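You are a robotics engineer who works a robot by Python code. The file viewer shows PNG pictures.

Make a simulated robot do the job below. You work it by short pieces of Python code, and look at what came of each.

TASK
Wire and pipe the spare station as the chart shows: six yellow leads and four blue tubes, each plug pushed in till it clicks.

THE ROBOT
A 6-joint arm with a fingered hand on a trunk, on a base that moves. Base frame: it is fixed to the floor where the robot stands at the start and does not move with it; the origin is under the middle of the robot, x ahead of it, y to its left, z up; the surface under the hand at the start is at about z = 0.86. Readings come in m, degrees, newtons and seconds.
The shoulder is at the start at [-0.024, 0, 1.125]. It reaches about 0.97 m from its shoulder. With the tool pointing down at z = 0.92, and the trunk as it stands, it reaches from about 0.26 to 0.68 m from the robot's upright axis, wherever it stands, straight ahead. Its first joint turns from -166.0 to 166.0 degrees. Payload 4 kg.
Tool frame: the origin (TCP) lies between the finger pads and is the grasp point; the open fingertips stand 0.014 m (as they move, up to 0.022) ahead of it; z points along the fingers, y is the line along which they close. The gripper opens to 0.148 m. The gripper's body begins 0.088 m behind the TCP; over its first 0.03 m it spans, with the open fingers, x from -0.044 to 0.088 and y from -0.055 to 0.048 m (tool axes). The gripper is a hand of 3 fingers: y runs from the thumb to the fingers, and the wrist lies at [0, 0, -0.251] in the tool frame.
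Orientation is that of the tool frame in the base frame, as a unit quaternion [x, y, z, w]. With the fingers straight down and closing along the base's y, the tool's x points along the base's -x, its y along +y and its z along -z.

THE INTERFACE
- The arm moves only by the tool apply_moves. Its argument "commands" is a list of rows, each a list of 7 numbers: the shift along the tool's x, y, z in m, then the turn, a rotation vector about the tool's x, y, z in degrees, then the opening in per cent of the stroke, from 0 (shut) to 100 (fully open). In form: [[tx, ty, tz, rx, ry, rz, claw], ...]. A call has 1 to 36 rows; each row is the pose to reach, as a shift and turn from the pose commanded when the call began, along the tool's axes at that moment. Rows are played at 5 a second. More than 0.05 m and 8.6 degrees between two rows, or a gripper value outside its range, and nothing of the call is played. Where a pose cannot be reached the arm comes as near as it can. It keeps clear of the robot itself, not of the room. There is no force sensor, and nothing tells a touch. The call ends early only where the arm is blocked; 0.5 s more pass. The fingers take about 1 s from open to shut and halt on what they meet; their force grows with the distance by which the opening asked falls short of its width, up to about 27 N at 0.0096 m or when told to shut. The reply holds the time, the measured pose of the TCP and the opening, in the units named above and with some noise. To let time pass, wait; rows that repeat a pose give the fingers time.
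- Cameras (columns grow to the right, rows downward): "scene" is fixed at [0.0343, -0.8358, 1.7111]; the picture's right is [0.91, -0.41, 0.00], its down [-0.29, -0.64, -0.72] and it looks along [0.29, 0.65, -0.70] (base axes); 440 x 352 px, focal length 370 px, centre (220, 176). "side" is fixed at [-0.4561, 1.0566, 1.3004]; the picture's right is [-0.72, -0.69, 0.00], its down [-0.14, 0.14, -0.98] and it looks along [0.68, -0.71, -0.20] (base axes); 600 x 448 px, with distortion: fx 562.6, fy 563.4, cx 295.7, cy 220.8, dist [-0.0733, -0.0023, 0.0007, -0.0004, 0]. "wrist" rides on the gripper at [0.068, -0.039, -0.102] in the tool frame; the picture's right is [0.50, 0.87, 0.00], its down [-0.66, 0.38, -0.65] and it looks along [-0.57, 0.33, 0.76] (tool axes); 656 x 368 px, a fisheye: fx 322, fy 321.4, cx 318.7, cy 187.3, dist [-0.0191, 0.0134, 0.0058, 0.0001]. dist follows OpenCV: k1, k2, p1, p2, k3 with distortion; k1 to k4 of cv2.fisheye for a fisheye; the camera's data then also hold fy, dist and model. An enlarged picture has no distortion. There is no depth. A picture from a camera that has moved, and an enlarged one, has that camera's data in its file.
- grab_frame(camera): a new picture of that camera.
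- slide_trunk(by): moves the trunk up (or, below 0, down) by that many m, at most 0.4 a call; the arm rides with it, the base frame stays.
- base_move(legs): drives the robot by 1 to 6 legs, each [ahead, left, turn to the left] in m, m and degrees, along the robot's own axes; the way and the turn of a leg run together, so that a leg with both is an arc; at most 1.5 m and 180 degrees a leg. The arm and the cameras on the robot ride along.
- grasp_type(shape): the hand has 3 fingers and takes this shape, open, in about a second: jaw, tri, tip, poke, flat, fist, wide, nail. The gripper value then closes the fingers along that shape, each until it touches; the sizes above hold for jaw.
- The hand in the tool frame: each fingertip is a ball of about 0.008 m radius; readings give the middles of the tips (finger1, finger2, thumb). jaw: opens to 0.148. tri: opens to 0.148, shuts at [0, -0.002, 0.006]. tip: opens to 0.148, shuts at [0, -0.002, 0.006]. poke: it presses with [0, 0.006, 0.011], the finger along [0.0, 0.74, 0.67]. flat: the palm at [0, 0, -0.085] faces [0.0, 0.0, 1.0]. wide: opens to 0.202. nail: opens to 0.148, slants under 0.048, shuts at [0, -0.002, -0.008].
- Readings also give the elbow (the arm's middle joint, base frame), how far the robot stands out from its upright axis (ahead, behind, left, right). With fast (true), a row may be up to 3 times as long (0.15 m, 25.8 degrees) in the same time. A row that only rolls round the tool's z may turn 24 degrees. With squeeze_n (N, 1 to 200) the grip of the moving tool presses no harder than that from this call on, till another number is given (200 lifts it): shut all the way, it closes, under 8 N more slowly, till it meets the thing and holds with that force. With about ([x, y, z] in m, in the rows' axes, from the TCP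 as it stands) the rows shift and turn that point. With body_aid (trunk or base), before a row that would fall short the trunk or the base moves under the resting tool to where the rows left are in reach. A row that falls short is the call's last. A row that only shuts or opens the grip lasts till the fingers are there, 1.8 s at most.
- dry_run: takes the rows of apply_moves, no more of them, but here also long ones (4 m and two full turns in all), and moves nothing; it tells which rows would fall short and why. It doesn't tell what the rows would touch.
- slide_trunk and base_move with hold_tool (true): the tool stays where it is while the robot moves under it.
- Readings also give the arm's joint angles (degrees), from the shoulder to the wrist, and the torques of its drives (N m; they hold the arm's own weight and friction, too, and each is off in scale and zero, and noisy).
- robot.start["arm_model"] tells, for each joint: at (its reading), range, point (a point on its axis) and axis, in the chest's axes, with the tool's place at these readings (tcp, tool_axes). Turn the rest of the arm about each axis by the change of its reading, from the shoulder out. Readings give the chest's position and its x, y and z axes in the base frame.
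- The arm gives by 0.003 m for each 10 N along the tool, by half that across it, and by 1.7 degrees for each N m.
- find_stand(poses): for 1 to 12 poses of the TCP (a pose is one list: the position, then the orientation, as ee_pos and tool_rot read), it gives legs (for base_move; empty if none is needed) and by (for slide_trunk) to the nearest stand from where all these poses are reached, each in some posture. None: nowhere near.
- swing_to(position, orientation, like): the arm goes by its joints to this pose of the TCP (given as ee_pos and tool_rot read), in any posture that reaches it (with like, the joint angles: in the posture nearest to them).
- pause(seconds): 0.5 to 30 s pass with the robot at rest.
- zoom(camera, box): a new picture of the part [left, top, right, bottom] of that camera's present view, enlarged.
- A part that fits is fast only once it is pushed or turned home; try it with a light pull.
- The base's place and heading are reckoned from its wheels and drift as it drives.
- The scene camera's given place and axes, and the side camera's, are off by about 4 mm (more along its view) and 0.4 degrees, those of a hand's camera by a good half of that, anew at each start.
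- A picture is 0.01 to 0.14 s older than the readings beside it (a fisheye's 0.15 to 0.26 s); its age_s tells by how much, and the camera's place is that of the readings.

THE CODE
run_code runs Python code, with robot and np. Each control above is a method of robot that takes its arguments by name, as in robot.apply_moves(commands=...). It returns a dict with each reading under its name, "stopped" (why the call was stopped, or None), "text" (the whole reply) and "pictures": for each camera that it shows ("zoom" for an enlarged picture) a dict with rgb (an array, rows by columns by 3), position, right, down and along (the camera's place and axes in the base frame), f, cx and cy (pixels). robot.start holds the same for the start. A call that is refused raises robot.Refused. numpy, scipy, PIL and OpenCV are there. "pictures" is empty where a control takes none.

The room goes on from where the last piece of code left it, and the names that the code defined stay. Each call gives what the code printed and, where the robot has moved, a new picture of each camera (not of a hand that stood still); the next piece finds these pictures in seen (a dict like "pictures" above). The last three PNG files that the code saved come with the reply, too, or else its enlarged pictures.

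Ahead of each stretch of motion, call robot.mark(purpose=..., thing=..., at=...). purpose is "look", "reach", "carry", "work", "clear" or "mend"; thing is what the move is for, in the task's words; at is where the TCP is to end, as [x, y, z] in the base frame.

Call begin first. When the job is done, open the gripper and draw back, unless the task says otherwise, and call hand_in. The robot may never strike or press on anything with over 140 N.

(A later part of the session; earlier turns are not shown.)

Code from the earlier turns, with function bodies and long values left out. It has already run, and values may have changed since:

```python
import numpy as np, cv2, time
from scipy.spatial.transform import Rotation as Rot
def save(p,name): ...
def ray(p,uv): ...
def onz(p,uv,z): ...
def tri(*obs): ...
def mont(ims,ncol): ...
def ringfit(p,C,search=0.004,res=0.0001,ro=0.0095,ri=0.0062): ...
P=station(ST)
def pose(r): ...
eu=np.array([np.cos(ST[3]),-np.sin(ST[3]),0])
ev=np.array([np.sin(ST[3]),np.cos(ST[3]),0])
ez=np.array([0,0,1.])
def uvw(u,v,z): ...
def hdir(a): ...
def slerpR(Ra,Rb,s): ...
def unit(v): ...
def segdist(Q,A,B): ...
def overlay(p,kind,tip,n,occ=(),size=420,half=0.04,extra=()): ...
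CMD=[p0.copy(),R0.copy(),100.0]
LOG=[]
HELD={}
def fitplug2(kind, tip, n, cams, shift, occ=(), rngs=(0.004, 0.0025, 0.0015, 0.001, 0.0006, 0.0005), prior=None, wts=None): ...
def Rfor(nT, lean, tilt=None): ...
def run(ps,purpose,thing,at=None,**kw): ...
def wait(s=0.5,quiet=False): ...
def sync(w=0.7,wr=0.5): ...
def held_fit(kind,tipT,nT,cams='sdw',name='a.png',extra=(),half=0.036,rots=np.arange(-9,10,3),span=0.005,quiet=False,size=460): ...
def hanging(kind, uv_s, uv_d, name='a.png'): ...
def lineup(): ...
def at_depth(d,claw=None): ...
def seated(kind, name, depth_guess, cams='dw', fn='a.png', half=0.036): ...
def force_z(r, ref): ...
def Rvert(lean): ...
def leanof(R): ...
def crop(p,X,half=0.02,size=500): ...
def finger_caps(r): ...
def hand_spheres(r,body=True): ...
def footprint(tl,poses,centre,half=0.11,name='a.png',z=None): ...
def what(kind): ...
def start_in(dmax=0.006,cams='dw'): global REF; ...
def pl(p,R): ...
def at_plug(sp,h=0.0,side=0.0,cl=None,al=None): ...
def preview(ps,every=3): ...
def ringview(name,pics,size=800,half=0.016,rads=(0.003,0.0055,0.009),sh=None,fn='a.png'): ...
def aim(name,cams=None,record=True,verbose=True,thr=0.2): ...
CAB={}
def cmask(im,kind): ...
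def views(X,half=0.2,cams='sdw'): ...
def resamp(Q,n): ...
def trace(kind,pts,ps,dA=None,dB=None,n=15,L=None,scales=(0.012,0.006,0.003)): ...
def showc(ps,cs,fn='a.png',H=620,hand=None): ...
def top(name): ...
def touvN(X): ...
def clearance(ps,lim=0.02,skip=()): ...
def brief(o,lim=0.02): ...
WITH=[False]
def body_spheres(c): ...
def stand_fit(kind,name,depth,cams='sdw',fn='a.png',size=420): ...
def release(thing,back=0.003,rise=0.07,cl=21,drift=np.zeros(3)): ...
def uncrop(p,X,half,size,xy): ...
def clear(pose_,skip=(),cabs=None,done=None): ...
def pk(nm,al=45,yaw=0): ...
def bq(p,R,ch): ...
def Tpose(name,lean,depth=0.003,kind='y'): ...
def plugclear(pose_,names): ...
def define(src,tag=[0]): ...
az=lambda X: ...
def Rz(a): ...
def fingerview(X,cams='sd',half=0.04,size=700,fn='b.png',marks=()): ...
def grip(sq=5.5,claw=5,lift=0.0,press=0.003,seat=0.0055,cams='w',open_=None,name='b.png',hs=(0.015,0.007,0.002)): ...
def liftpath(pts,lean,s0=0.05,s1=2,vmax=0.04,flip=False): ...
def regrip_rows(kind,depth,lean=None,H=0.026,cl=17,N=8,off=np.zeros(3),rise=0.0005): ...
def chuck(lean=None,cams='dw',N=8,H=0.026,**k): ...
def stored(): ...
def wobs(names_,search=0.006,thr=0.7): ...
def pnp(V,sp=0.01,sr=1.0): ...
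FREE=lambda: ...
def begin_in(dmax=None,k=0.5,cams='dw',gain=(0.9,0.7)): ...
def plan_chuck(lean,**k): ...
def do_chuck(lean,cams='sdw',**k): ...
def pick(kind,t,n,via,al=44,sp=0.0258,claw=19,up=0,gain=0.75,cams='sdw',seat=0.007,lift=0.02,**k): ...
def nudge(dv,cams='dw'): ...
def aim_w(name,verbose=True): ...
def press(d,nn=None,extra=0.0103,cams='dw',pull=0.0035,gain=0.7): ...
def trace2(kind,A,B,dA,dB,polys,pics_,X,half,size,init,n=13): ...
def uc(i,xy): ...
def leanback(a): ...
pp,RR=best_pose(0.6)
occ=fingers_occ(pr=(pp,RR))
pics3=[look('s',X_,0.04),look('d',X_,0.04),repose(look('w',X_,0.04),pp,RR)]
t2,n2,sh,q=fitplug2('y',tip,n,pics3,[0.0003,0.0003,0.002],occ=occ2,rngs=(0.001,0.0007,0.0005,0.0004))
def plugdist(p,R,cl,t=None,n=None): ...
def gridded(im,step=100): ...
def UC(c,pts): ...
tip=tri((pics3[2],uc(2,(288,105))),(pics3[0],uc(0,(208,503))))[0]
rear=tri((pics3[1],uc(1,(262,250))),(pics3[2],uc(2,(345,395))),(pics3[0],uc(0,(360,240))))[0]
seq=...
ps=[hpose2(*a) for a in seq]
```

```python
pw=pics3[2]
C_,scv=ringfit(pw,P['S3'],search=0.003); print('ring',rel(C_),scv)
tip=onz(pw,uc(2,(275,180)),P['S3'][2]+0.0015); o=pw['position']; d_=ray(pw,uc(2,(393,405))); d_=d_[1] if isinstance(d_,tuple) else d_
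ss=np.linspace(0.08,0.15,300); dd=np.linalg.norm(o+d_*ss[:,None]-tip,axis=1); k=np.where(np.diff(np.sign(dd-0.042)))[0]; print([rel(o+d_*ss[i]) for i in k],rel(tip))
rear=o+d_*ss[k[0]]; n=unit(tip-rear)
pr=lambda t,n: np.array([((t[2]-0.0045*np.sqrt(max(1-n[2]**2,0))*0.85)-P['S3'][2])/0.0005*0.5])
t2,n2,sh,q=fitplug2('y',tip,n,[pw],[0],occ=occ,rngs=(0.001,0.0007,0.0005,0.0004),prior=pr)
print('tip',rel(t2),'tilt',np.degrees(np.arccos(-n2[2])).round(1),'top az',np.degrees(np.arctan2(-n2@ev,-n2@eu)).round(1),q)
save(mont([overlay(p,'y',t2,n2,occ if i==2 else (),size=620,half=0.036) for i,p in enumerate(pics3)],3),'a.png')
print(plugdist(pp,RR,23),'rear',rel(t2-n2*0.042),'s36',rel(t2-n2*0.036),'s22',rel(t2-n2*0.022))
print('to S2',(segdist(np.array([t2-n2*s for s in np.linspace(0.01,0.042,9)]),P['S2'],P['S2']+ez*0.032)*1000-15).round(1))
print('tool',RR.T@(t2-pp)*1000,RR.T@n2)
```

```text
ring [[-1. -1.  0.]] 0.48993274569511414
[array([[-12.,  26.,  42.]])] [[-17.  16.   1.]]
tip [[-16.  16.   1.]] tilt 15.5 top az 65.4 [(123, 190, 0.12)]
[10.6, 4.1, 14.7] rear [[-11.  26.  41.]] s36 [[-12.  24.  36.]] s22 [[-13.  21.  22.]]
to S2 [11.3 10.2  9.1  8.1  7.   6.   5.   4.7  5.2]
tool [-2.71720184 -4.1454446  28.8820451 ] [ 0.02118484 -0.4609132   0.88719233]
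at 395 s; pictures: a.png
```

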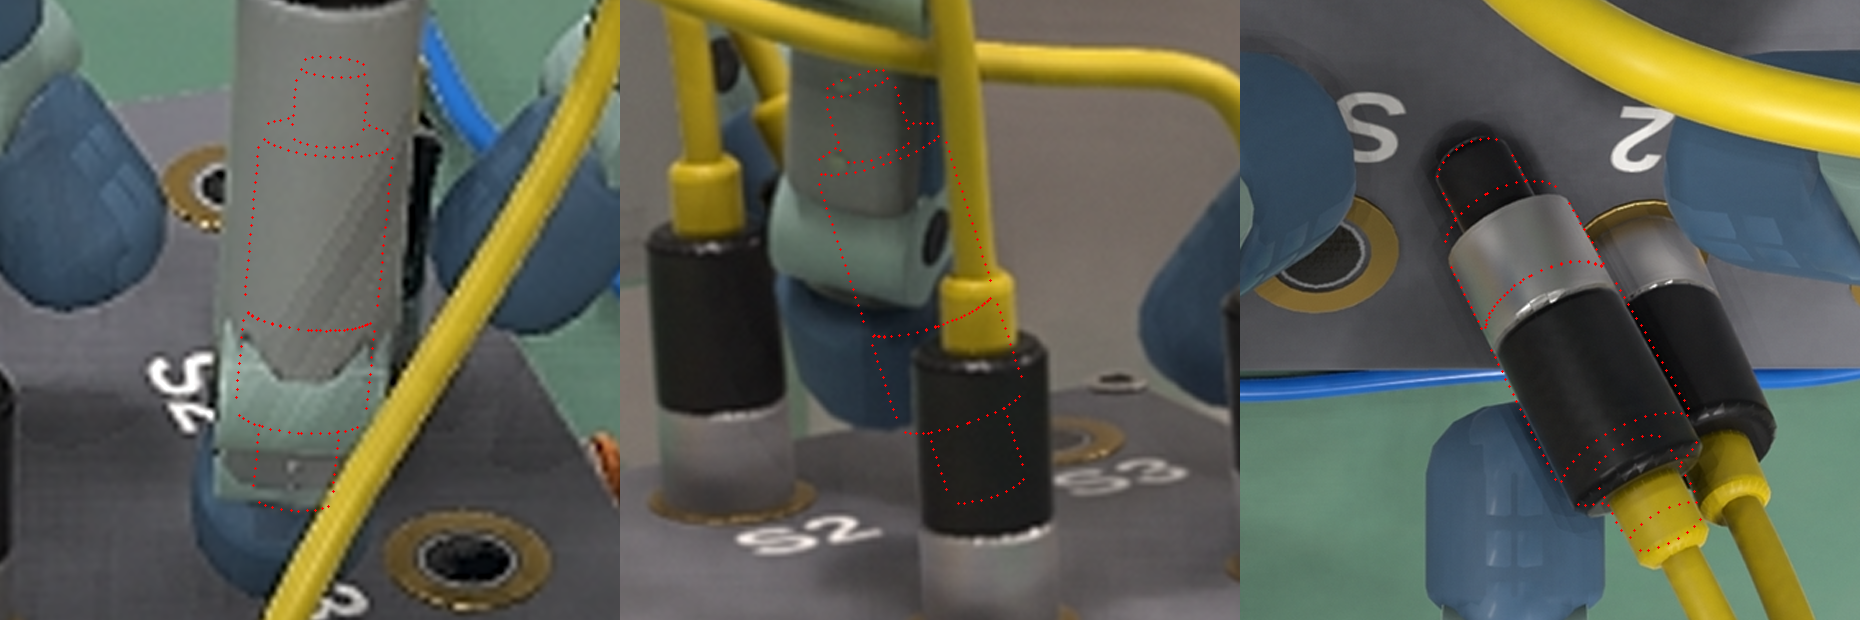

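```python
best=[]
for ru in (-3,-5,-7):
    rear=o+d_*ss[np.argmin(np.abs(rel(o+d_*ss[:,None])[:,0]-ru))]; n=unit(tip-rear)
    t_,n_,sh,q=fitplug2('y',tip,n,[pw],[0],occ=occ,rngs=(0.0015,0.001,0.0007,0.0005,0.0004),prior=pr)
    print(ru,'tip',rel(t_),'tilt',np.degrees(np.arccos(-n_[2])).round(1),'top az',np.degrees(np.arctan2(-n_@ev,-n_@eu)).round(1),q); best.append((q[0][0],t_,n_))
_,t2,n2=max(best,key=lambda x:x[0])
save(mont([overlay(p,'y',t2,n2,occ if i==2 else (),size=620,half=0.036) for i,p in enumerate(pics3)],3),'a.png')
print(plugdist(pp,RR,23),'rear',rel(t2-n2*0.042),'s36',rel(t2-n2*0.036),'s22',rel(t2-n2*0.022))
print('to S2',(segdist(np.array([t2-n2*s for s in np.linspace(0.01,0.042,9)]),P['S2'],P['S2']+ez*0.032)*1000-15).round(1))
print('tool',RR.T@(t2-pp)*1000,RR.T@n2)
```

```text
-3 tip [[-18.  15.   2.]] tilt 29.5 top az 46.8 [(194, 194, 0.06)]
-5 tip [[-18.  15.   2.]] tilt 29.5 top az 46.9 [(194, 194, 0.05)]
-7 tip [[-18.  15.   2.]] tilt 29.4 top az 46.9 [(194, 194, 0.07)]
[13.1, -0.3, 15.3] rear [[-4. 30. 39.]] s36 [[-6. 28. 33.]] s22 [[-10.  23.  21.]]
to S2 [11.   9.1  7.2  5.3  3.3  1.4 -0.4 -1.9 -2.3]
tool [-1.11005739 -5.5352143  27.38445901] [ 0.19340704 -0.62372693  0.75733641]
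at 395 s; pictures: a.png
```

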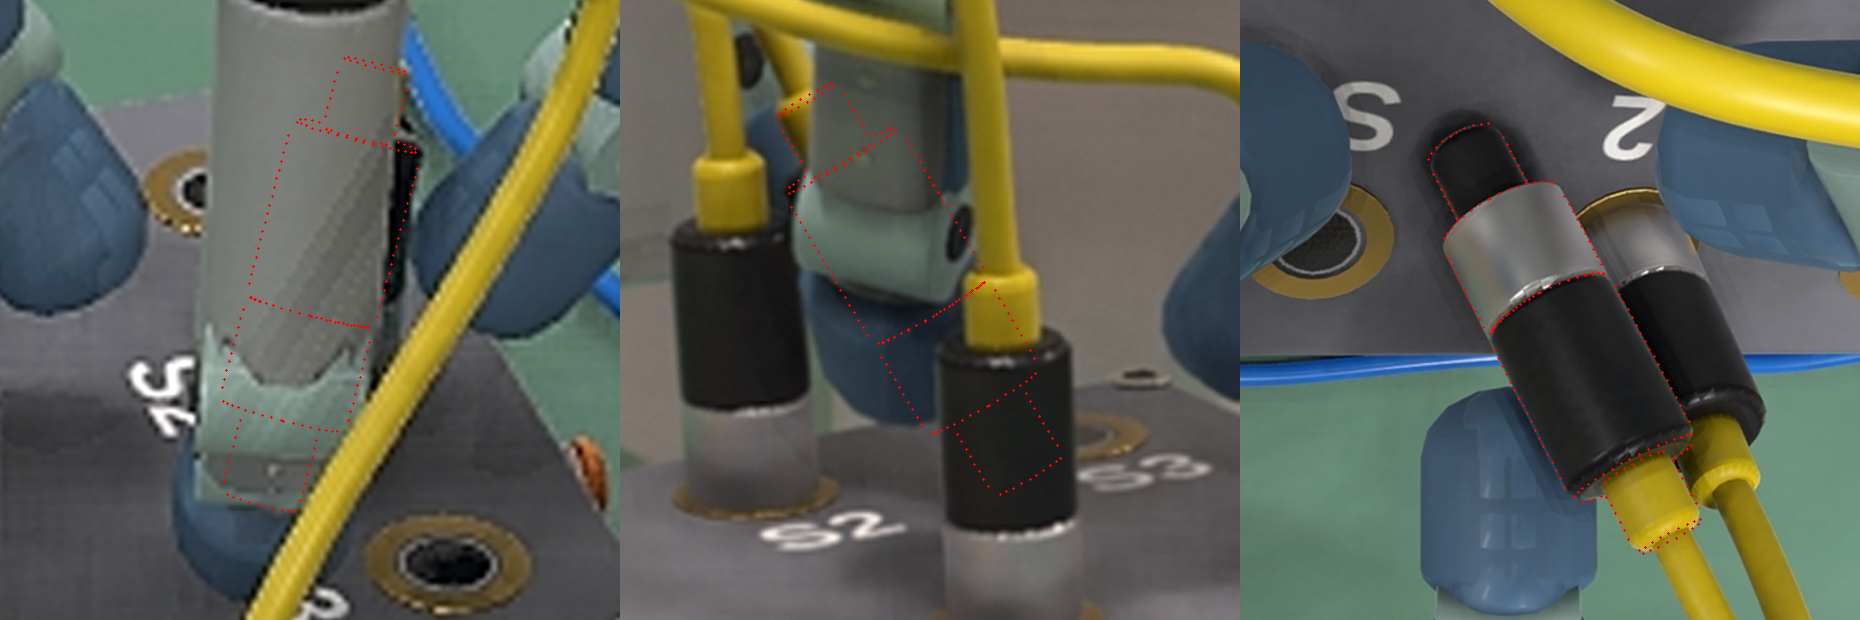

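```python
Rg=Rot.from_rotvec(np.cross(ez,hdir(240))*np.radians(13.5)).as_matrix()@Rvert(240)
Xg=t2-n2*0.035; pg=Xg-Rg@np.array([0,0.0068,0.0052]); print('n in tool',(Rg.T@n2).round(2))
def f2at(cl): r=0.008+0.074*cl/100; return np.array([-r*0.866,r*0.5,0.0055])
F2e=pg+Rg@f2at(11.5); print('f2 end',rel(F2e))
F2s=CMD[0]+CMD[1]@f2at(25); ps=[]
for f_,cl in ((0.3,22),(0.6,19),(0.85,16),(1.0,13)):
    R=slerpR(CMD[1],Rg,f_); ps.append((F2s+(F2e-F2s)*f_-R@f2at(cl),R,cl))
ps+=[(pg,Rg,10.5),(pg,Rg,5),(pg,Rg,5)]
clearance(ps[:5]); print([plugdist(*h) for h in ps[:5]]); print(tipsrel(ps[4]))
r=run(ps,'mend','yellow lead plug at S3',squeeze_n=5.5)
tT=Rg.T@(t2-pg); nT=Rg.T@n2
held_fit('y',tT,nT,cams='w',name='a.png',size=700)
```

```text
n in tool [ 0.11 -0.67  0.73]
f2 end [[ 7. 21. 33.]]
clear mm(row): cS5 -28(0) cX5 -9(4) cY3 0(0) pS2 2(4) pS5 4(0) cX1 8(4) S 10(0) pS6 17(1)
[[11.8, 0.1, 12.8], [8.5, -0.3, 9.0], [5.1, -0.5, 5.8], [1.6, -0.7, 3.1], [-1.0, -1.3, 1.4]]
[[-18.0, 37.0, 33.0], [-39.0, 32.0, 133.0], [16.0, 2.0, 129.0], [-38.0, 53.0, 76.0], [31.0, 14.0, 71.0], [-34.0, -21.0, 58.0]]
rows 7 margin 56 maxstep 3 err 0.0000 q end [-10.  33.  91.  12.  39. -50.] min|q6| 39
t 397.0 stop None uvz [0.0534 0.1097 0.9403] err(world mm) [ 1.  -0.9 -0.2] rot [-0.11 -0.03  0.02] gap 0.0189
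  tips [[14.1, 6.3, 5.2], [-13.4, 4.8, 4.5], [0.3, -12.8, 2.3]] q [-9.8, 33.2, 0.0, 90.8, 12.0, 39.0, -49.9] tq [-1.03, -20.63, 0.15, -6.53, 0.12, -0.01, 0.08]
tip [  6.6 -14.2  32.2] alpha 32.9 side 10.2 tilt 21.8 sp 24.7 off [ 0.4 -3.6 -2.4] [(132, 146, 0.07)] score [2.8] shifts [[-0.0, 0.0, 0.0]]
at 397 s; pictures: scene, wrist, side, a.png
```

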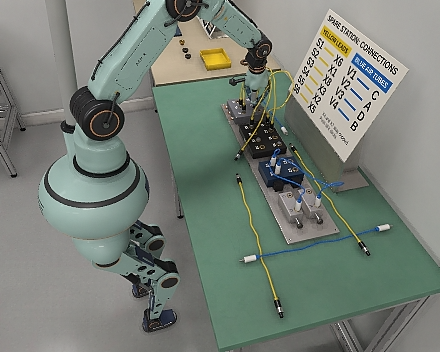

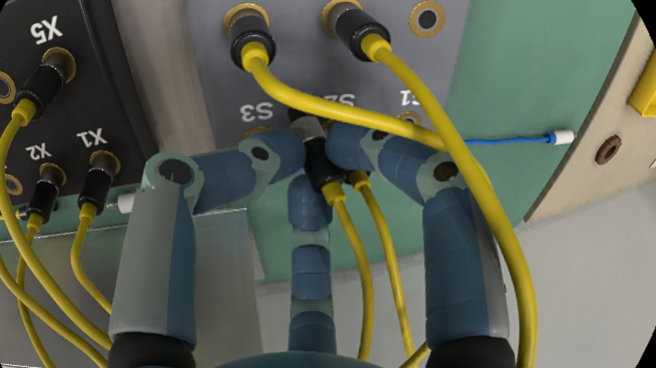

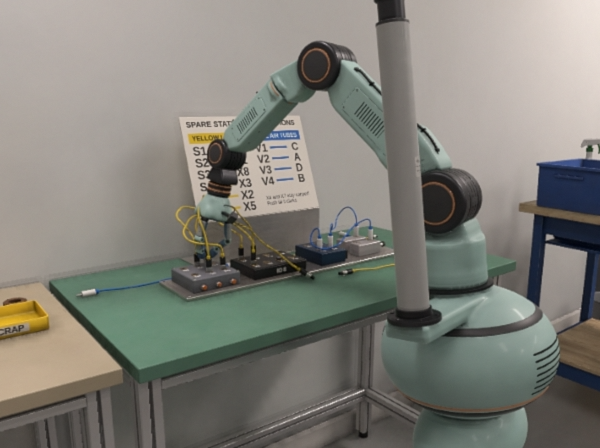

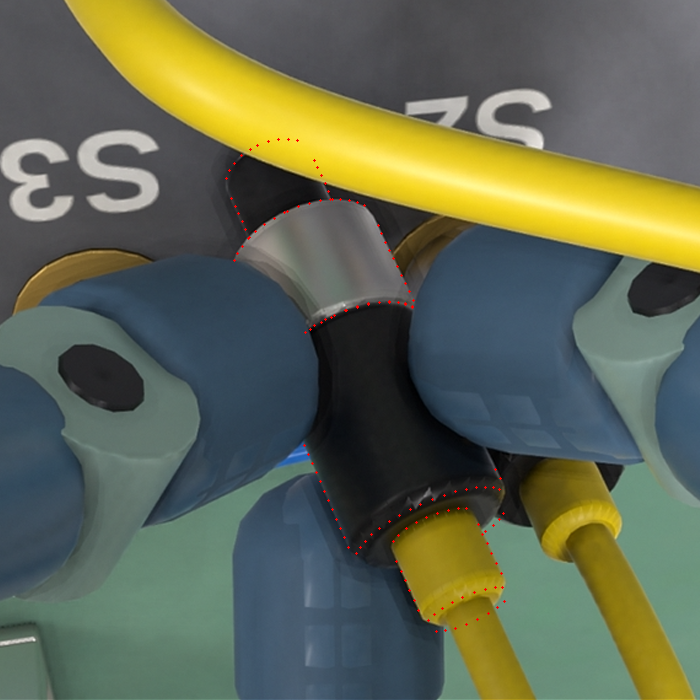

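```python
CAB.pop('Y3',None); WITH[0]=True
tT,nT=HELD['tip'],HELD['n']; Rf=Rfor(nT,238); tip0=CMD[0]+CMD[1]@tT; goal=P['S3']+ez*0.006; print(rel(tip0),leanof(Rf))
ps=[]
for f_,dz,fr in ((0.05,0.003,0.08),(0.22,0.006,0.28),(0.48,0.006,0.52),(0.75,0.004,0.77),(0.93,0.0015,0.94),(1,0,1)):
    R=slerpR(CMD[1],Rf,fr); ps.append((tip0+(goal-tip0)*f_+ez*dz-R@tT,R,5))
clearance(ps)
r=run(ps,'mend','yellow lead plug to S3')
wait(0.5,True); sync(0.25,0.25); held_fit('y',tT,nT,cams='sdw',extra=[P['S3']],size=620,half=0.03); HELD['e']=aim('S3'); HELD['name']='S3'
```

```text
[[-19.  18.   1.]] -122.0
clear mm(row): cS5 -25(1) cX5 -10(0) pS2 1(0) S 1(0) cX1 7(0)
rows 6 margin 35 maxstep 24 err 0.0000 q end [  -6.   26.  112.   79.   11. -115.] min|q6| 11
t 398.5 stop None uvz [0.0605 0.0844 0.9463] err(world mm) [ 1.6 -1.3  0.4] rot [-0.3   0.    0.15] gap 0.0188
  tips [[14.1, 6.3, 5.2], [-13.4, 5.0, 4.8], [0.3, -12.8, 2.3]] q [-6.0, 26.0, 0.0, 111.7, 77.4, 10.9, -113.9] tq [-0.64, -18.39, -0.13, -5.31, 0.11, 0.07, 0.02]
tip [  6.4 -13.7  32.6] alpha 31.7 side 9.8 tilt 1.2 sp 24.6 off [ 0.5 -3.8 -2.4] [(112, 115, 0.01), (89, 101, 0.01), (137, 147, 0.06)] score [3.8, 3.7, 4.0] shifts [[1.0, -0.1, 0.0], [0.6, 0.6, 0.8], [-0.0, 0.0, 0.0]]
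[('s', 0.7, [0.5, -0.4, -0.2], [2.0, -0.0, 6.4]), ('d', 0.43, [-0.2, -0.2, -0.1], [2.3, 0.4, 7.1]), ('w', 0.94, [-0.7, 0.3, -1.0], [2.2, -0.6, 7.2])]
tip - socket (u,v,z mm) [ 2.07 -0.1   7.  ] sd [0.16 0.13 0.15]
at 399 s; pictures: scene, wrist, side, a.png
```

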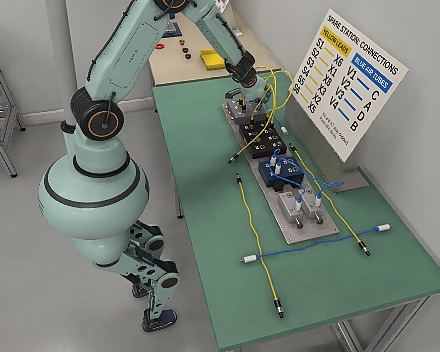

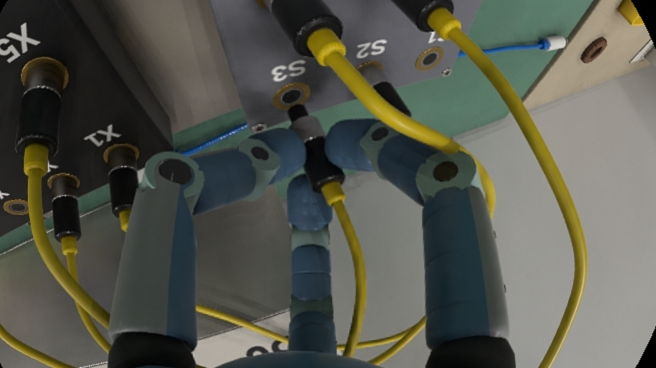

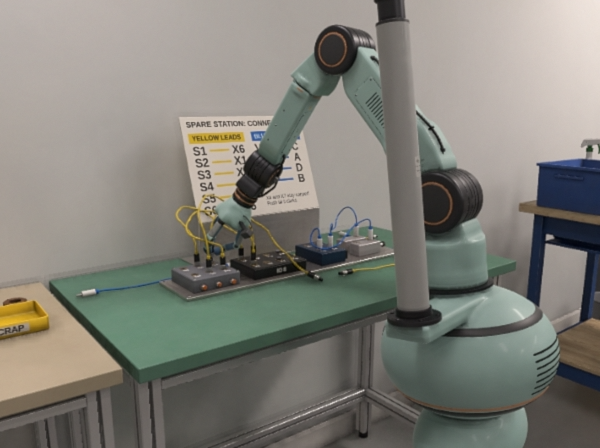

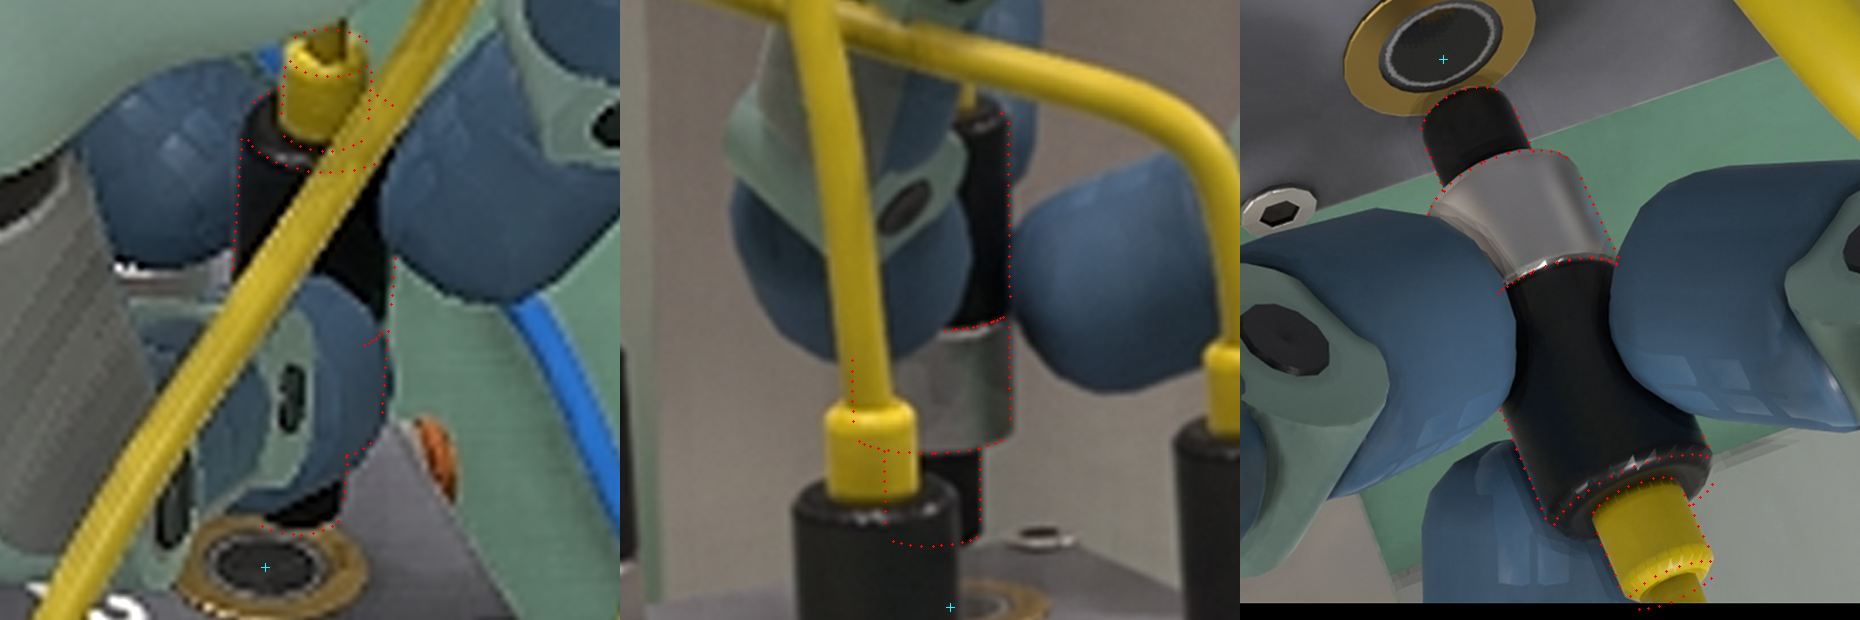

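```python
d,nn=begin_in(dmax=0.0062,cams='sdw',k=0.7,gain=(0.9,0.9))
print(d,nn)
for L_ in (240,):
    plan_chuck(L_,N=8,cl=12.3,H=0.024)
```

```text
rows 7 margin 36 maxstep 4 err 0.0000 q end [  -6.   28.  111.   81.   11. -117.] min|q6| 11
t 400.7 stop None uvz [0.0579 0.0864 0.9334] err(world mm) [0.3 0.8 0.5] rot [ 0.3  -0.31  0.16] gap 0.0189
  tips [[13.6, 7.3, 4.9], [-13.4, 5.0, 4.8], [0.3, -11.3, 3.3]] q [-6.1, 27.3, 0.0, 111.9, 83.1, 11.0, -119.4] tq [-0.71, -15.08, -0.3, -3.66, -0.05, -0.08, 0.13]
force [1.  0.6 4.6]
tip [  5.7 -13.9  29.9] alpha 34.3 side 9.2 tilt 2.1 sp 22.6 off [ 0.5 -3.7 -2.7] [(102, 104, 0.01), (63, 91, 0.01), (127, 143, 0.06)] score [3.4, 2.8, 3.0] shifts [[0.8, 0.3, 0.9], [1.2, 0.9, 1.7], [-0.0, 0.0, -0.0]]
[('s', 0.23, [0.9, -0.6, -0.2], [-1.7, 0.5, -3.6]), ('d', 0.42, [-0.2, -0.2, -0.1], [-0.2, 0.6, -2.8]), ('w', 0.71, [-1.2, -0.4, -1.9], [-0.4, -0.0, -2.8])]
tip - socket (u,v,z mm) [-0.09  0.02 -3.08] sd [0.29 0.14 0.21]
depth 3.06 top leans (u,v deg) [-0.   1.9] [(102, 104, 0.03), (55, 76, 0.02), (117, 132, 0.06)] [[-0.0, 0.0, -0.0], [0.0, 0.0, 0.0], [-1.2, -0.5, -1.6]]
0.0030604922571676463 [-0.00476365 -0.03339325 -0.99943094]
g0 [0.8 4.7 5. ] h0 19.1
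rows 12 margin 36 maxstep 11 err 0.0000 q end [-11.  39.  78.  -2.  56. -39.] min|q6| 11
clear mm(row): cS5 -28(8) cX5 -7(0) pS2 4(13) S 4(0) cX1 10(12)
at 401 s; pictures: scene, wrist, side, a.png
```

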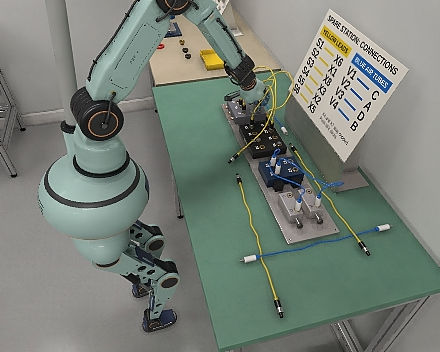

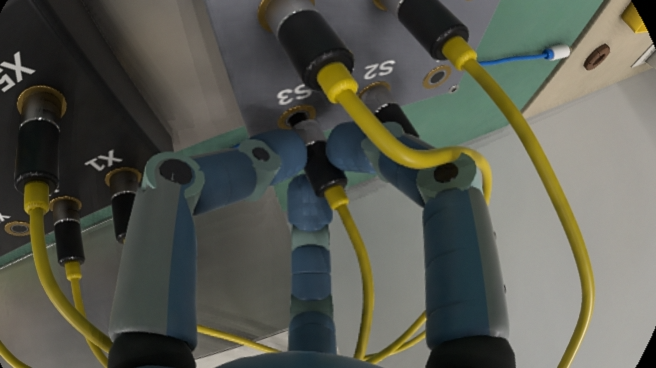

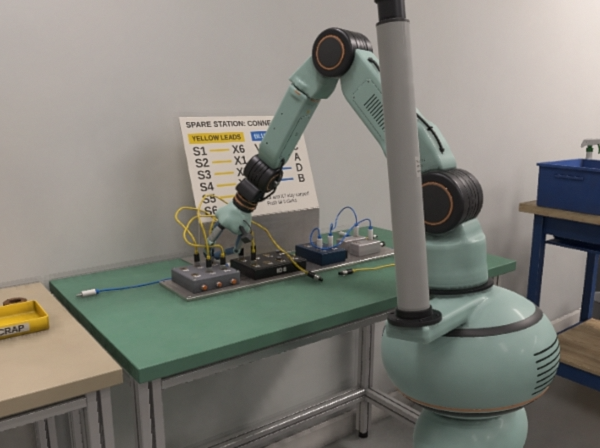

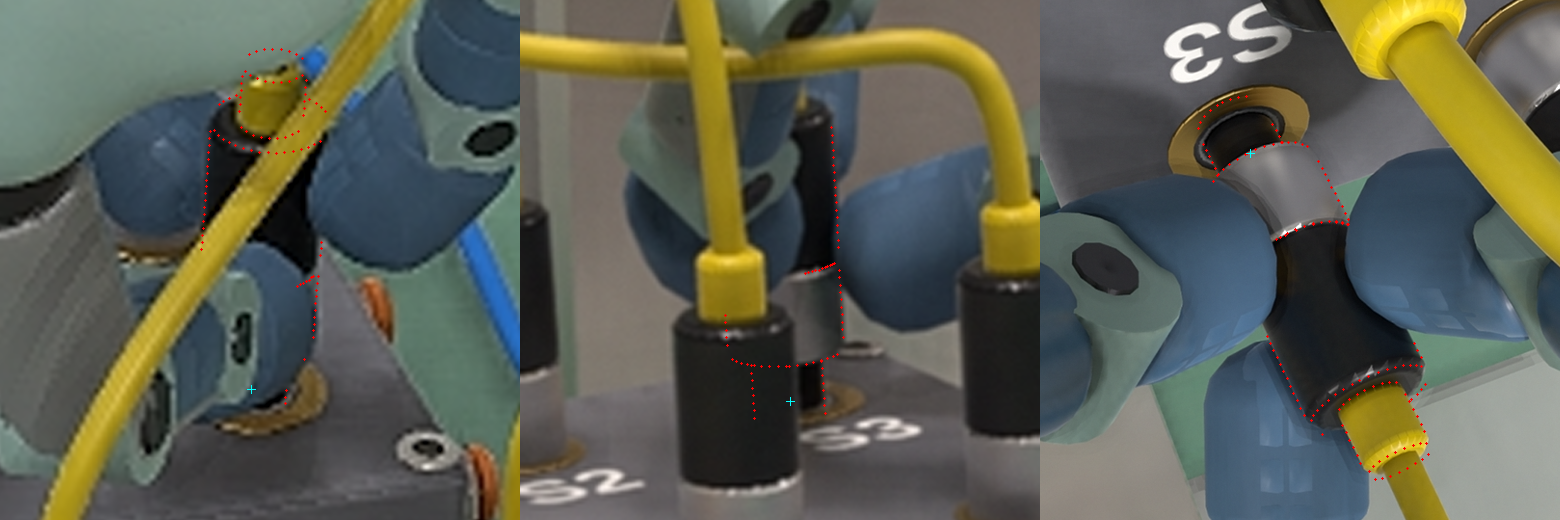

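```python
define('''
def stand_up(lean,cl=12.2,H=0.022,N=8,cams='sdw',**k):
    ps=regrip_rows(HELD['kind'],0.0023,lean,N=N,H=H,cl=cl,off=-INS['nn']*[1,1,0]*0.03,rise=stored(),**k)
    r=run(ps,'work',what(HELD['kind'])+' in '+HELD['name'])
    if r is None: return
    INS['ref']=LOG[-1]; return stand_fit(HELD['kind'],HELD['name'],0.0023,cams=cams,size=520)
def shut(cams='sdw',fn='a.png'):
    go([(CMD[0],CMD[1],2)]*2,squeeze_n=20); INS['d'],INS['nn']=stand_fit(HELD['kind'],HELD['name'],0.0023,cams=cams,size=520,fn=fn); return INS['d'],INS['nn']
''')
print(stand_up(240))
```

```text
g0 [0.8 4.7 5. ] h0 19.1
rows 12 margin 36 maxstep 11 err 0.0000 q end [-11.  39.  78.  -2.  55. -39.] min|q6| 11
t 404.0 stop None uvz [0.0625 0.0883 0.9376] err(world mm) [ 1.  -0.8 -1.6] rot [-0.04 -0.11 -0.06] gap 0.0175
  tips [[13.9, 8.2, 6.7], [-15.0, 9.4, 6.4], [-0.5, -17.3, 6.6]] q [-11.4, 39.0, 0.0, 78.4, -1.9, 55.2, -38.5] tq [-0.63, -21.75, -0.4, -6.97, 0.24, 0.18, 0.02]
depth 0.69 top leans (u,v deg) [2.8 0.4] [(54, 55, 0.01), (56, 136, 0.08), (112, 167, 0.12)] [[0.0, 0.0, 0.0], [0.0, 0.0, -0.0], [0.4, 2.2, 0.3]]
(np.float64(0.0006947532312625571), array([-0.05015596,  0.00141319, -0.9987404 ]))
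at 404 s; pictures: scene, wrist, side, a.png
```

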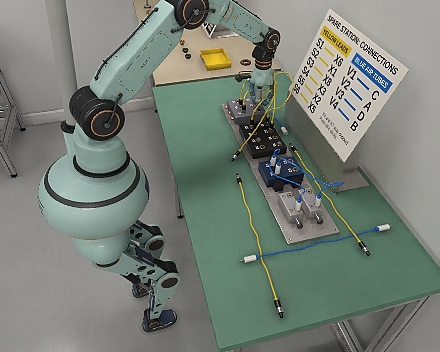

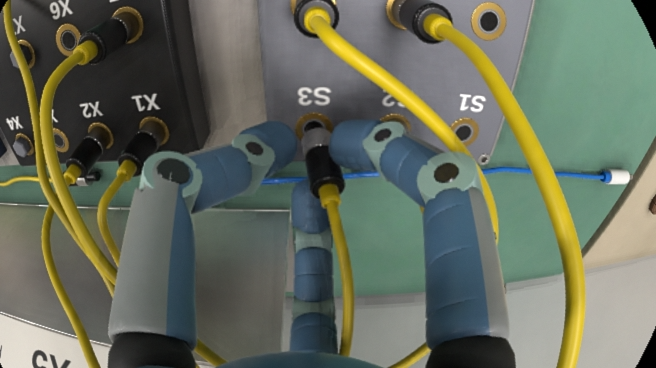

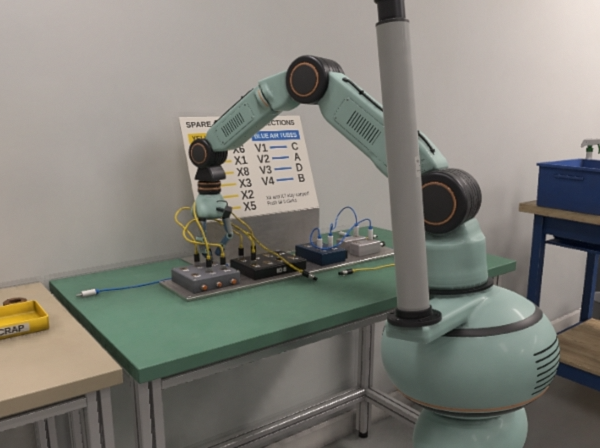

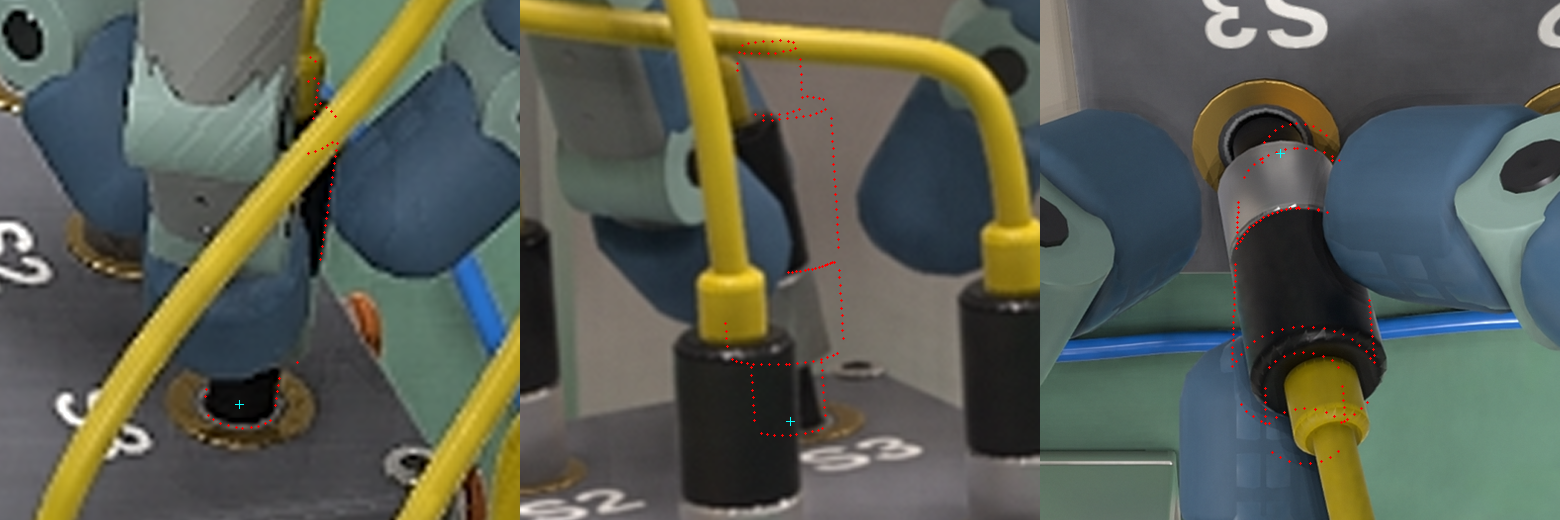

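```python
three(L3(3,4,20),0.036,'b.png')
n0=-(ez*np.cos(np.radians(12))+hdir(60)*np.sin(np.radians(12)))
refit3(P['S3']-ez*0.0018,n0,rngs=(0.0012,0.0008,0.0005,0.0004))
tT=RR.T@(t2+sh[2]-pp); nT=RR.T@n2; print('axis at tips plane',((tT-nT*(tT[2]-0.006)/nT[2])*1000).round(1)); tT=RR.T@(t2-pp); print(((tT-nT*(tT[2]-0.006)/nT[2])*1000).round(1))
```

```text
tip-socket [-0.1  0.2 -1.4] tilt 11.8 top az 53.0 [(56, 56, 0.02), (55, 56, 0.03), (132, 154, 0.1)] [[0.1, 0.0, 0.1], [-0.0, 0.0, -0.1], [-1.5, -1.8, 0.5]]
axis at tips plane [0. 5. 6.]
[-0.1  7.5  6. ]
at 404 s; pictures: b.png, a.png
```

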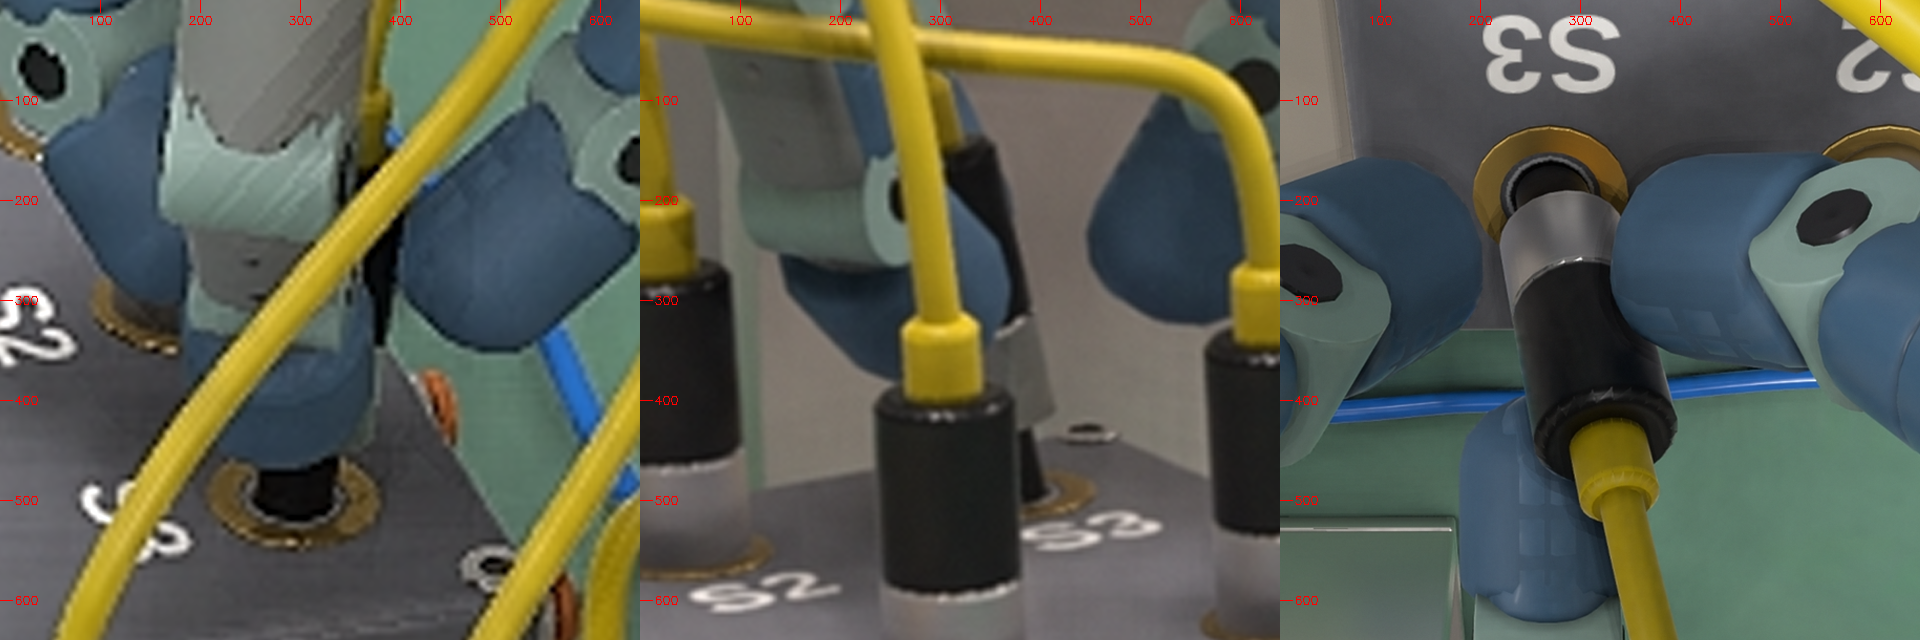

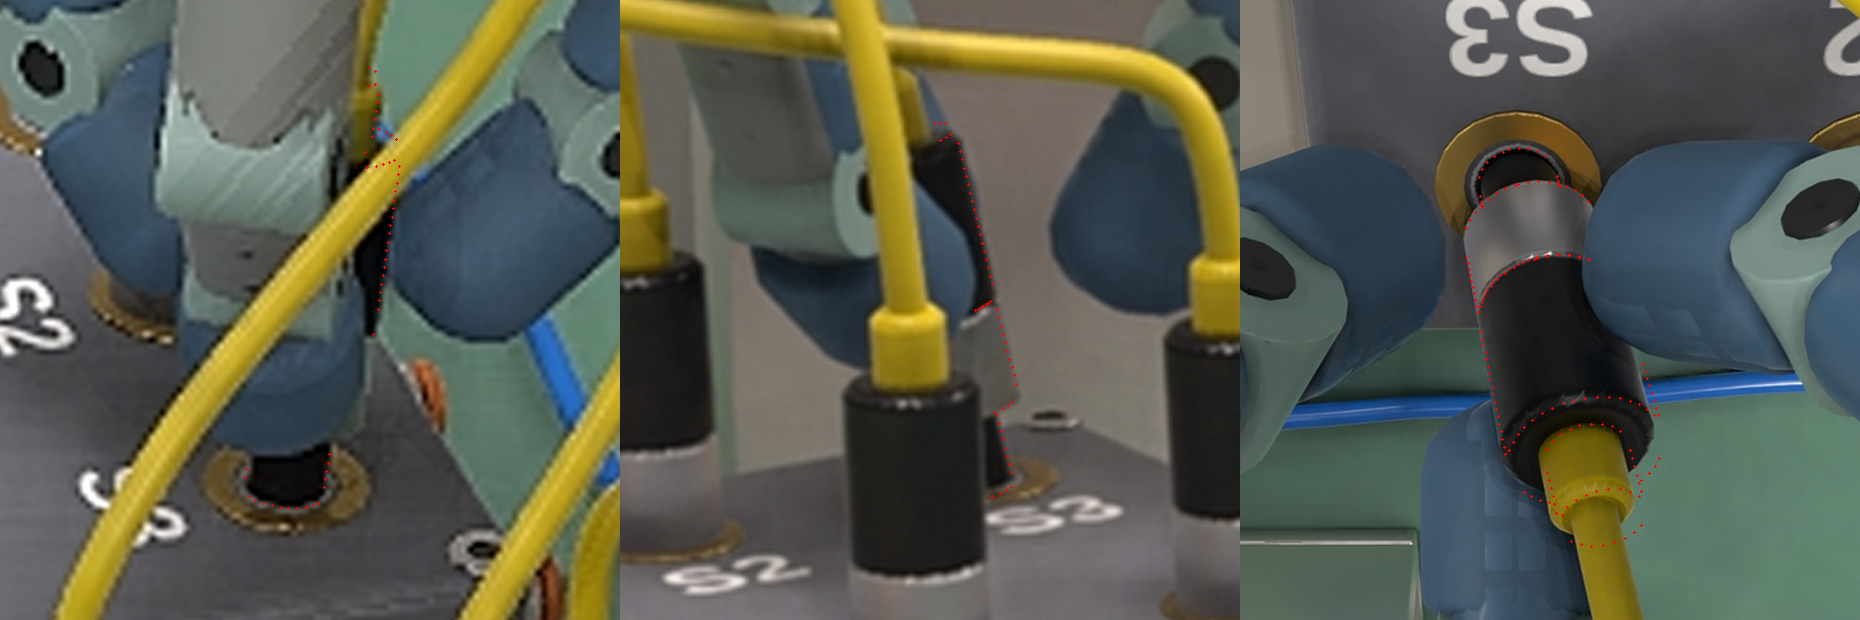

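```python
d,nn=shut()
```

```text
t 405.1 stop None uvz [0.0624 0.09   0.9383] err(world mm) [ 1.2  0.9 -0.9] rot [-0.    0.   -0.06] gap 0.01
  tips [[11.7, 3.9, 4.4], [-12.6, 6.3, 4.4], [0.4, -6.6, 3.9]] q [-11.3, 39.0, 0.0, 78.4, -1.8, 55.1, -38.5] tq [-1.03, -23.16, -0.21, -6.59, -0.13, 0.19, 0.0]
depth 0.18 top leans (u,v deg) [3. 1.] [(67, 67, 0.03), (61, 106, 0.08), (56, 95, 0.12)] [[0.0, -0.0, 0.0], [0.0, 0.0, -0.0], [-3.0, 0.7, -2.5]]
at 405 s; pictures: scene, wrist, side, a.png
```

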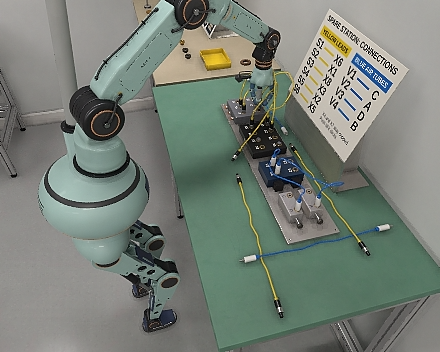

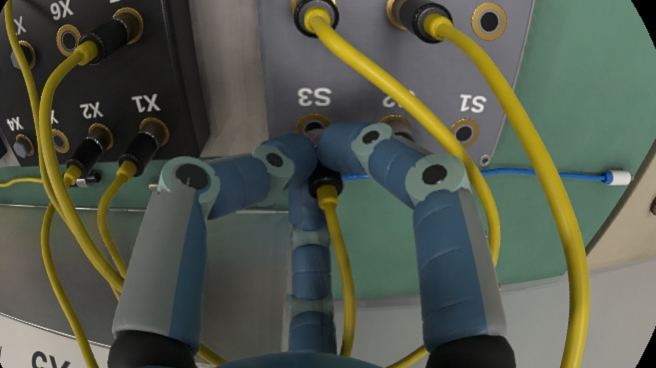

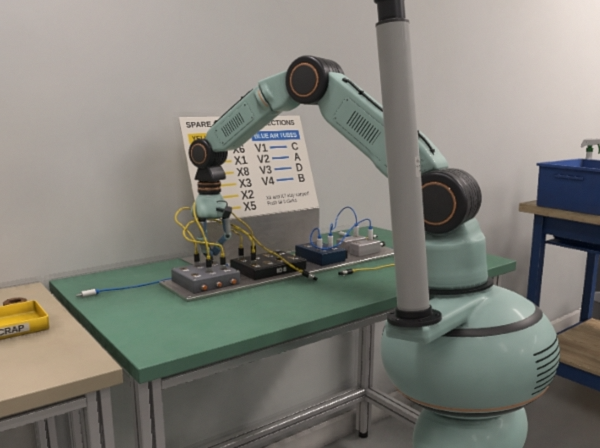

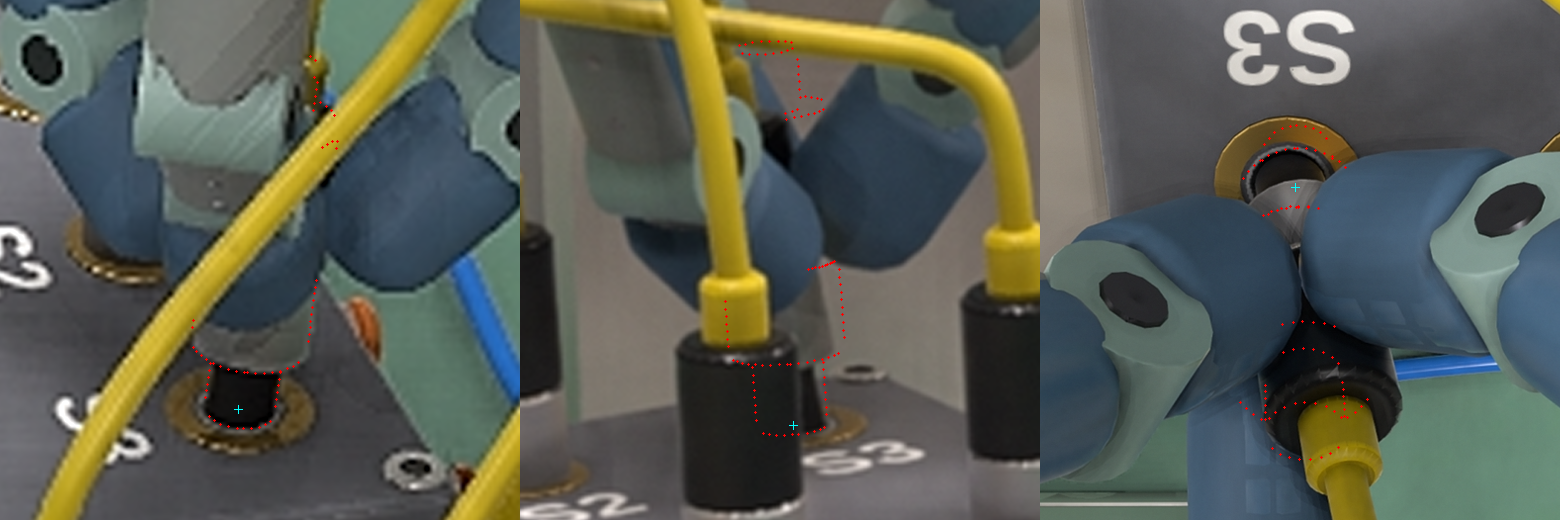

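```python
three(L3(3,4,20),0.036,'b.png')
n0=-(ez*np.cos(np.radians(11))+hdir(55)*np.sin(np.radians(11)))
refit3(P['S3']-ez*0.0012,n0,rngs=(0.0012,0.0008,0.0005,0.0004))
tT=RR.T@(t2+sh[2]-pp); nT=RR.T@n2; print('axis at tips plane',((tT-nT*(tT[2]-0.005)/nT[2])*1000).round(1)); tT=RR.T@(t2-pp); print(((tT-nT*(tT[2]-0.005)/nT[2])*1000).round(1))
print(type(LOG[-1]),LOG[-1].keys() if isinstance(LOG[-1],dict) else len(LOG[-1]))
for r_ in LOG:
    try:
        R_=pose(r_)[1]
        if R_[2,2]<-0.995 and pose(r_)[0][2]<0.96: print(round(r_['time'],1) if 'time' in r_ else '',(np.array(r_['fingertips'])*1000).round(1).tolist())
    except Exception as e: print(e); break
```

```text
tip-socket [ 0.1  0.  -1.3] tilt 10.9 top az 49.9 [(73, 74, 0.01), (27, 27, 0.02), (85, 99, 0.09)] [[-0.0, -0.0, -0.0], [0.0, 0.0, 0.0], [-0.9, -1.1, 0.3]]
axis at tips plane [-0.9  5.1  5. ]
[-1.   6.6  5. ]
<class 'dict'> dict_keys(['stopped', 'text', 'time_s', 'ee_pos', 'tool_rot', 'finger_gap', 'shape', 'fingertips', 'joint angles', 'joint torques', 'elbow', "joints allow a turn about the tool's z of", 'trunk travel left (down, up)', 'robot x, y, heading', 'stands out', 'chest position', 'chest axes'])
 [[11.5, 6.7, 5.0], [-11.0, 7.0, 4.7], [-0.3, -14.1, 5.6]]
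 [[12.2, 6.7, 6.2], [-11.0, 6.5, 6.0], [-0.3, -14.1, 5.6]]
 [[18.0, 11.0, 6.0], [-18.3, 10.2, 6.9], [0.4, -20.2, 6.3]]
 [[11.8, 6.7, 4.2], [-11.3, 6.2, 5.2], [-0.6, -11.1, 3.7]]
 [[11.8, 6.7, 4.2], [-11.3, 6.2, 5.2], [-0.6, -11.1, 3.7]]
 [[11.8, 6.7, 4.2], [-11.3, 6.2, 5.2], [-0.6, -11.1, 3.7]]
 [[11.8, 6.7, 4.2], [-11.3, 6.2, 5.2], [-0.6, -11.1, 3.7]]
 [[11.8, 6.7, 4.2], [-11.3, 6.2, 5.2], [-0.6, -11.1, 3.7]]
 [[11.8, 6.7, 4.2], [-11.3, 6.2, 5.2], [0.9, -11.1, 5.4]]
 [[18.2, 10.9, 5.9], [-18.6, 11.0, 4.7], [-0.5, -20.9, 5.6]]
 [[11.0, 5.0, 4.6], [-11.6, 5.9, 4.6], [-0.1, -11.2, 3.8]]
 [[11.0, 5.0, 4.6], [-12.0, 6.1, 3.9], [-0.2, -9.2, 4.4]]
 [[11.0, 5.0, 4.6], [-11.3, 5.8, 5.6], [-0.2, -9.2, 4.4]]
 [[18.3, 10.4, 5.2], [-17.7, 9.8, 6.1], [-0.6, -19.4, 6.1]]
 [[12.2, 6.0, 4.9], [-10.4, 6.5, 4.9], [0.7, -9.8, 3.8]]
 [[12.0, 5.6, 4.7], [-9.9, 6.0, 4.3], [0.7, -9.8, 3.8]]
 [[12.0, 5.6, 4.7], [-11.3, 6.1, 5.5], [0.7, -9.8, 3.8]]
 [[18.2, 10.2, 5.2], [-18.5, 9.7, 5.4], [-0.1, -19.6, 6.0]]
 [[11.5, 6.9, 6.0], [-12.5, 7.5, 5.6], [0.3, -9.7, 6.2]]
 [[12.0, 5.6, 4.2], [-11.7, 6.8, 5.9], [0.3, -9.7, 6.2]]
 [[12.0, 5.6, 4.2], [-11.7, 6.8, 5.9], [0.3, -9.7, 6.2]]
 [[17.9, 9.5, 5.9], [-17.7, 10.7, 5.9], [0.6, -19.6, 6.1]]
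 [[7.8, 2.3, 4.2], [-8.2, 3.5, 4.5], [-0.7, -4.6, 1.7]]
 [[17.8, 9.8, 6.3], [-17.7, 10.5, 6.0], [-0.9, -20.2, 5.1]]
 [[11.8, 6.0, 6.1], [-12.0, 6.8, 6.5], [-0.2, -10.9, 5.1]]
 [[11.4, 6.1, 5.2], [-12.1, 5.7, 5.2], [0.2, -9.8, 4.6]]
 [[12.2, 5.9, 6.3], [-11.1, 6.3, 5.5], [-0.4, -11.7, 4.3]]
 [[16.4, 9.6, 6.3], [-17.1, 9.7, 5.9], [-0.5, -20.4, 6.2]]
 [[11.8, 6.4, 4.3], [-12.1, 6.2, 4.7], [0.3, -9.5, 4.4]]
 [[11.8, 6.4, 4.3], [-10.6, 5.3, 3.9], [0.3, -9.5, 4.4]]
 [[13.1, 5.8, 4.5], [-10.6, 5.4, 4.8], [0.3, -9.5, 4.4]]
 [[18.2, 10.3, 6.1], [-17.9, 10.9, 5.6], [-0.2, -20.9, 6.2]]
 [[12.0, 6.8, 6.1], [-12.0, 6.6, 6.2], [-0.1, -9.6, 5.5]]
 [[12.0, 6.8, 6.1], [-11.1, 6.1, 5.6], [0.0, -10.1, 5.0]]
 [[12.0, 6.8, 6.1], [-12.1, 7.0, 5.9], [-0.1, -9.9, 5.9]]
 [[18.5, 9.7, 5.5], [-16.5, 9.4, 5.8], [-0.2, -20.0, 5.6]]
 [[11.6, 5.8, 4.9], [-10.4, 4.8, 5.2], [1.0, -10.5, 4.9]]
 [[12.5, 5.7, 3.9], [-10.4, 4.8, 5.2], [1.0, -10.5, 4.9]]
 [[12.2, 6.0, 4.4], [-11.7, 4.6, 5.2], [0.6, -10.7, 4.4]]
 [[17.4, 9.2, 5.6], [-18.0, 10.3, 6.1], [0.1, -19.7, 6.7]]
 [[8.9, 5.0, 5.0], [-11.7, 8.1, 5.1], [0.2, -12.0, 5.4]]
 [[8.8, 5.2, 3.7], [-11.1, 7.7, 5.0], [0.2, -12.0, 5.4]]
 [[9.0, 4.2, 5.3], [-11.1, 7.7, 5.0], [0.2, -12.0, 5.4]]
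 [[17.5, 8.9, 6.1], [-17.5, 9.6, 4.6], [0.2, -20.4, 6.4]]
 [[8.7, 4.8, 6.1], [-10.1, 5.0, 5.6], [0.9, -8.7, 5.1]]
 [[13.9, 8.2, 6.7], [-15.0, 9.4, 6.4], [-0.5, -17.3, 6.6]]
 [[11.7, 3.9, 4.4], [-12.6, 6.3, 4.4], [0.4, -6.6, 3.9]]
at 405 s; pictures: b.png, a.png
```

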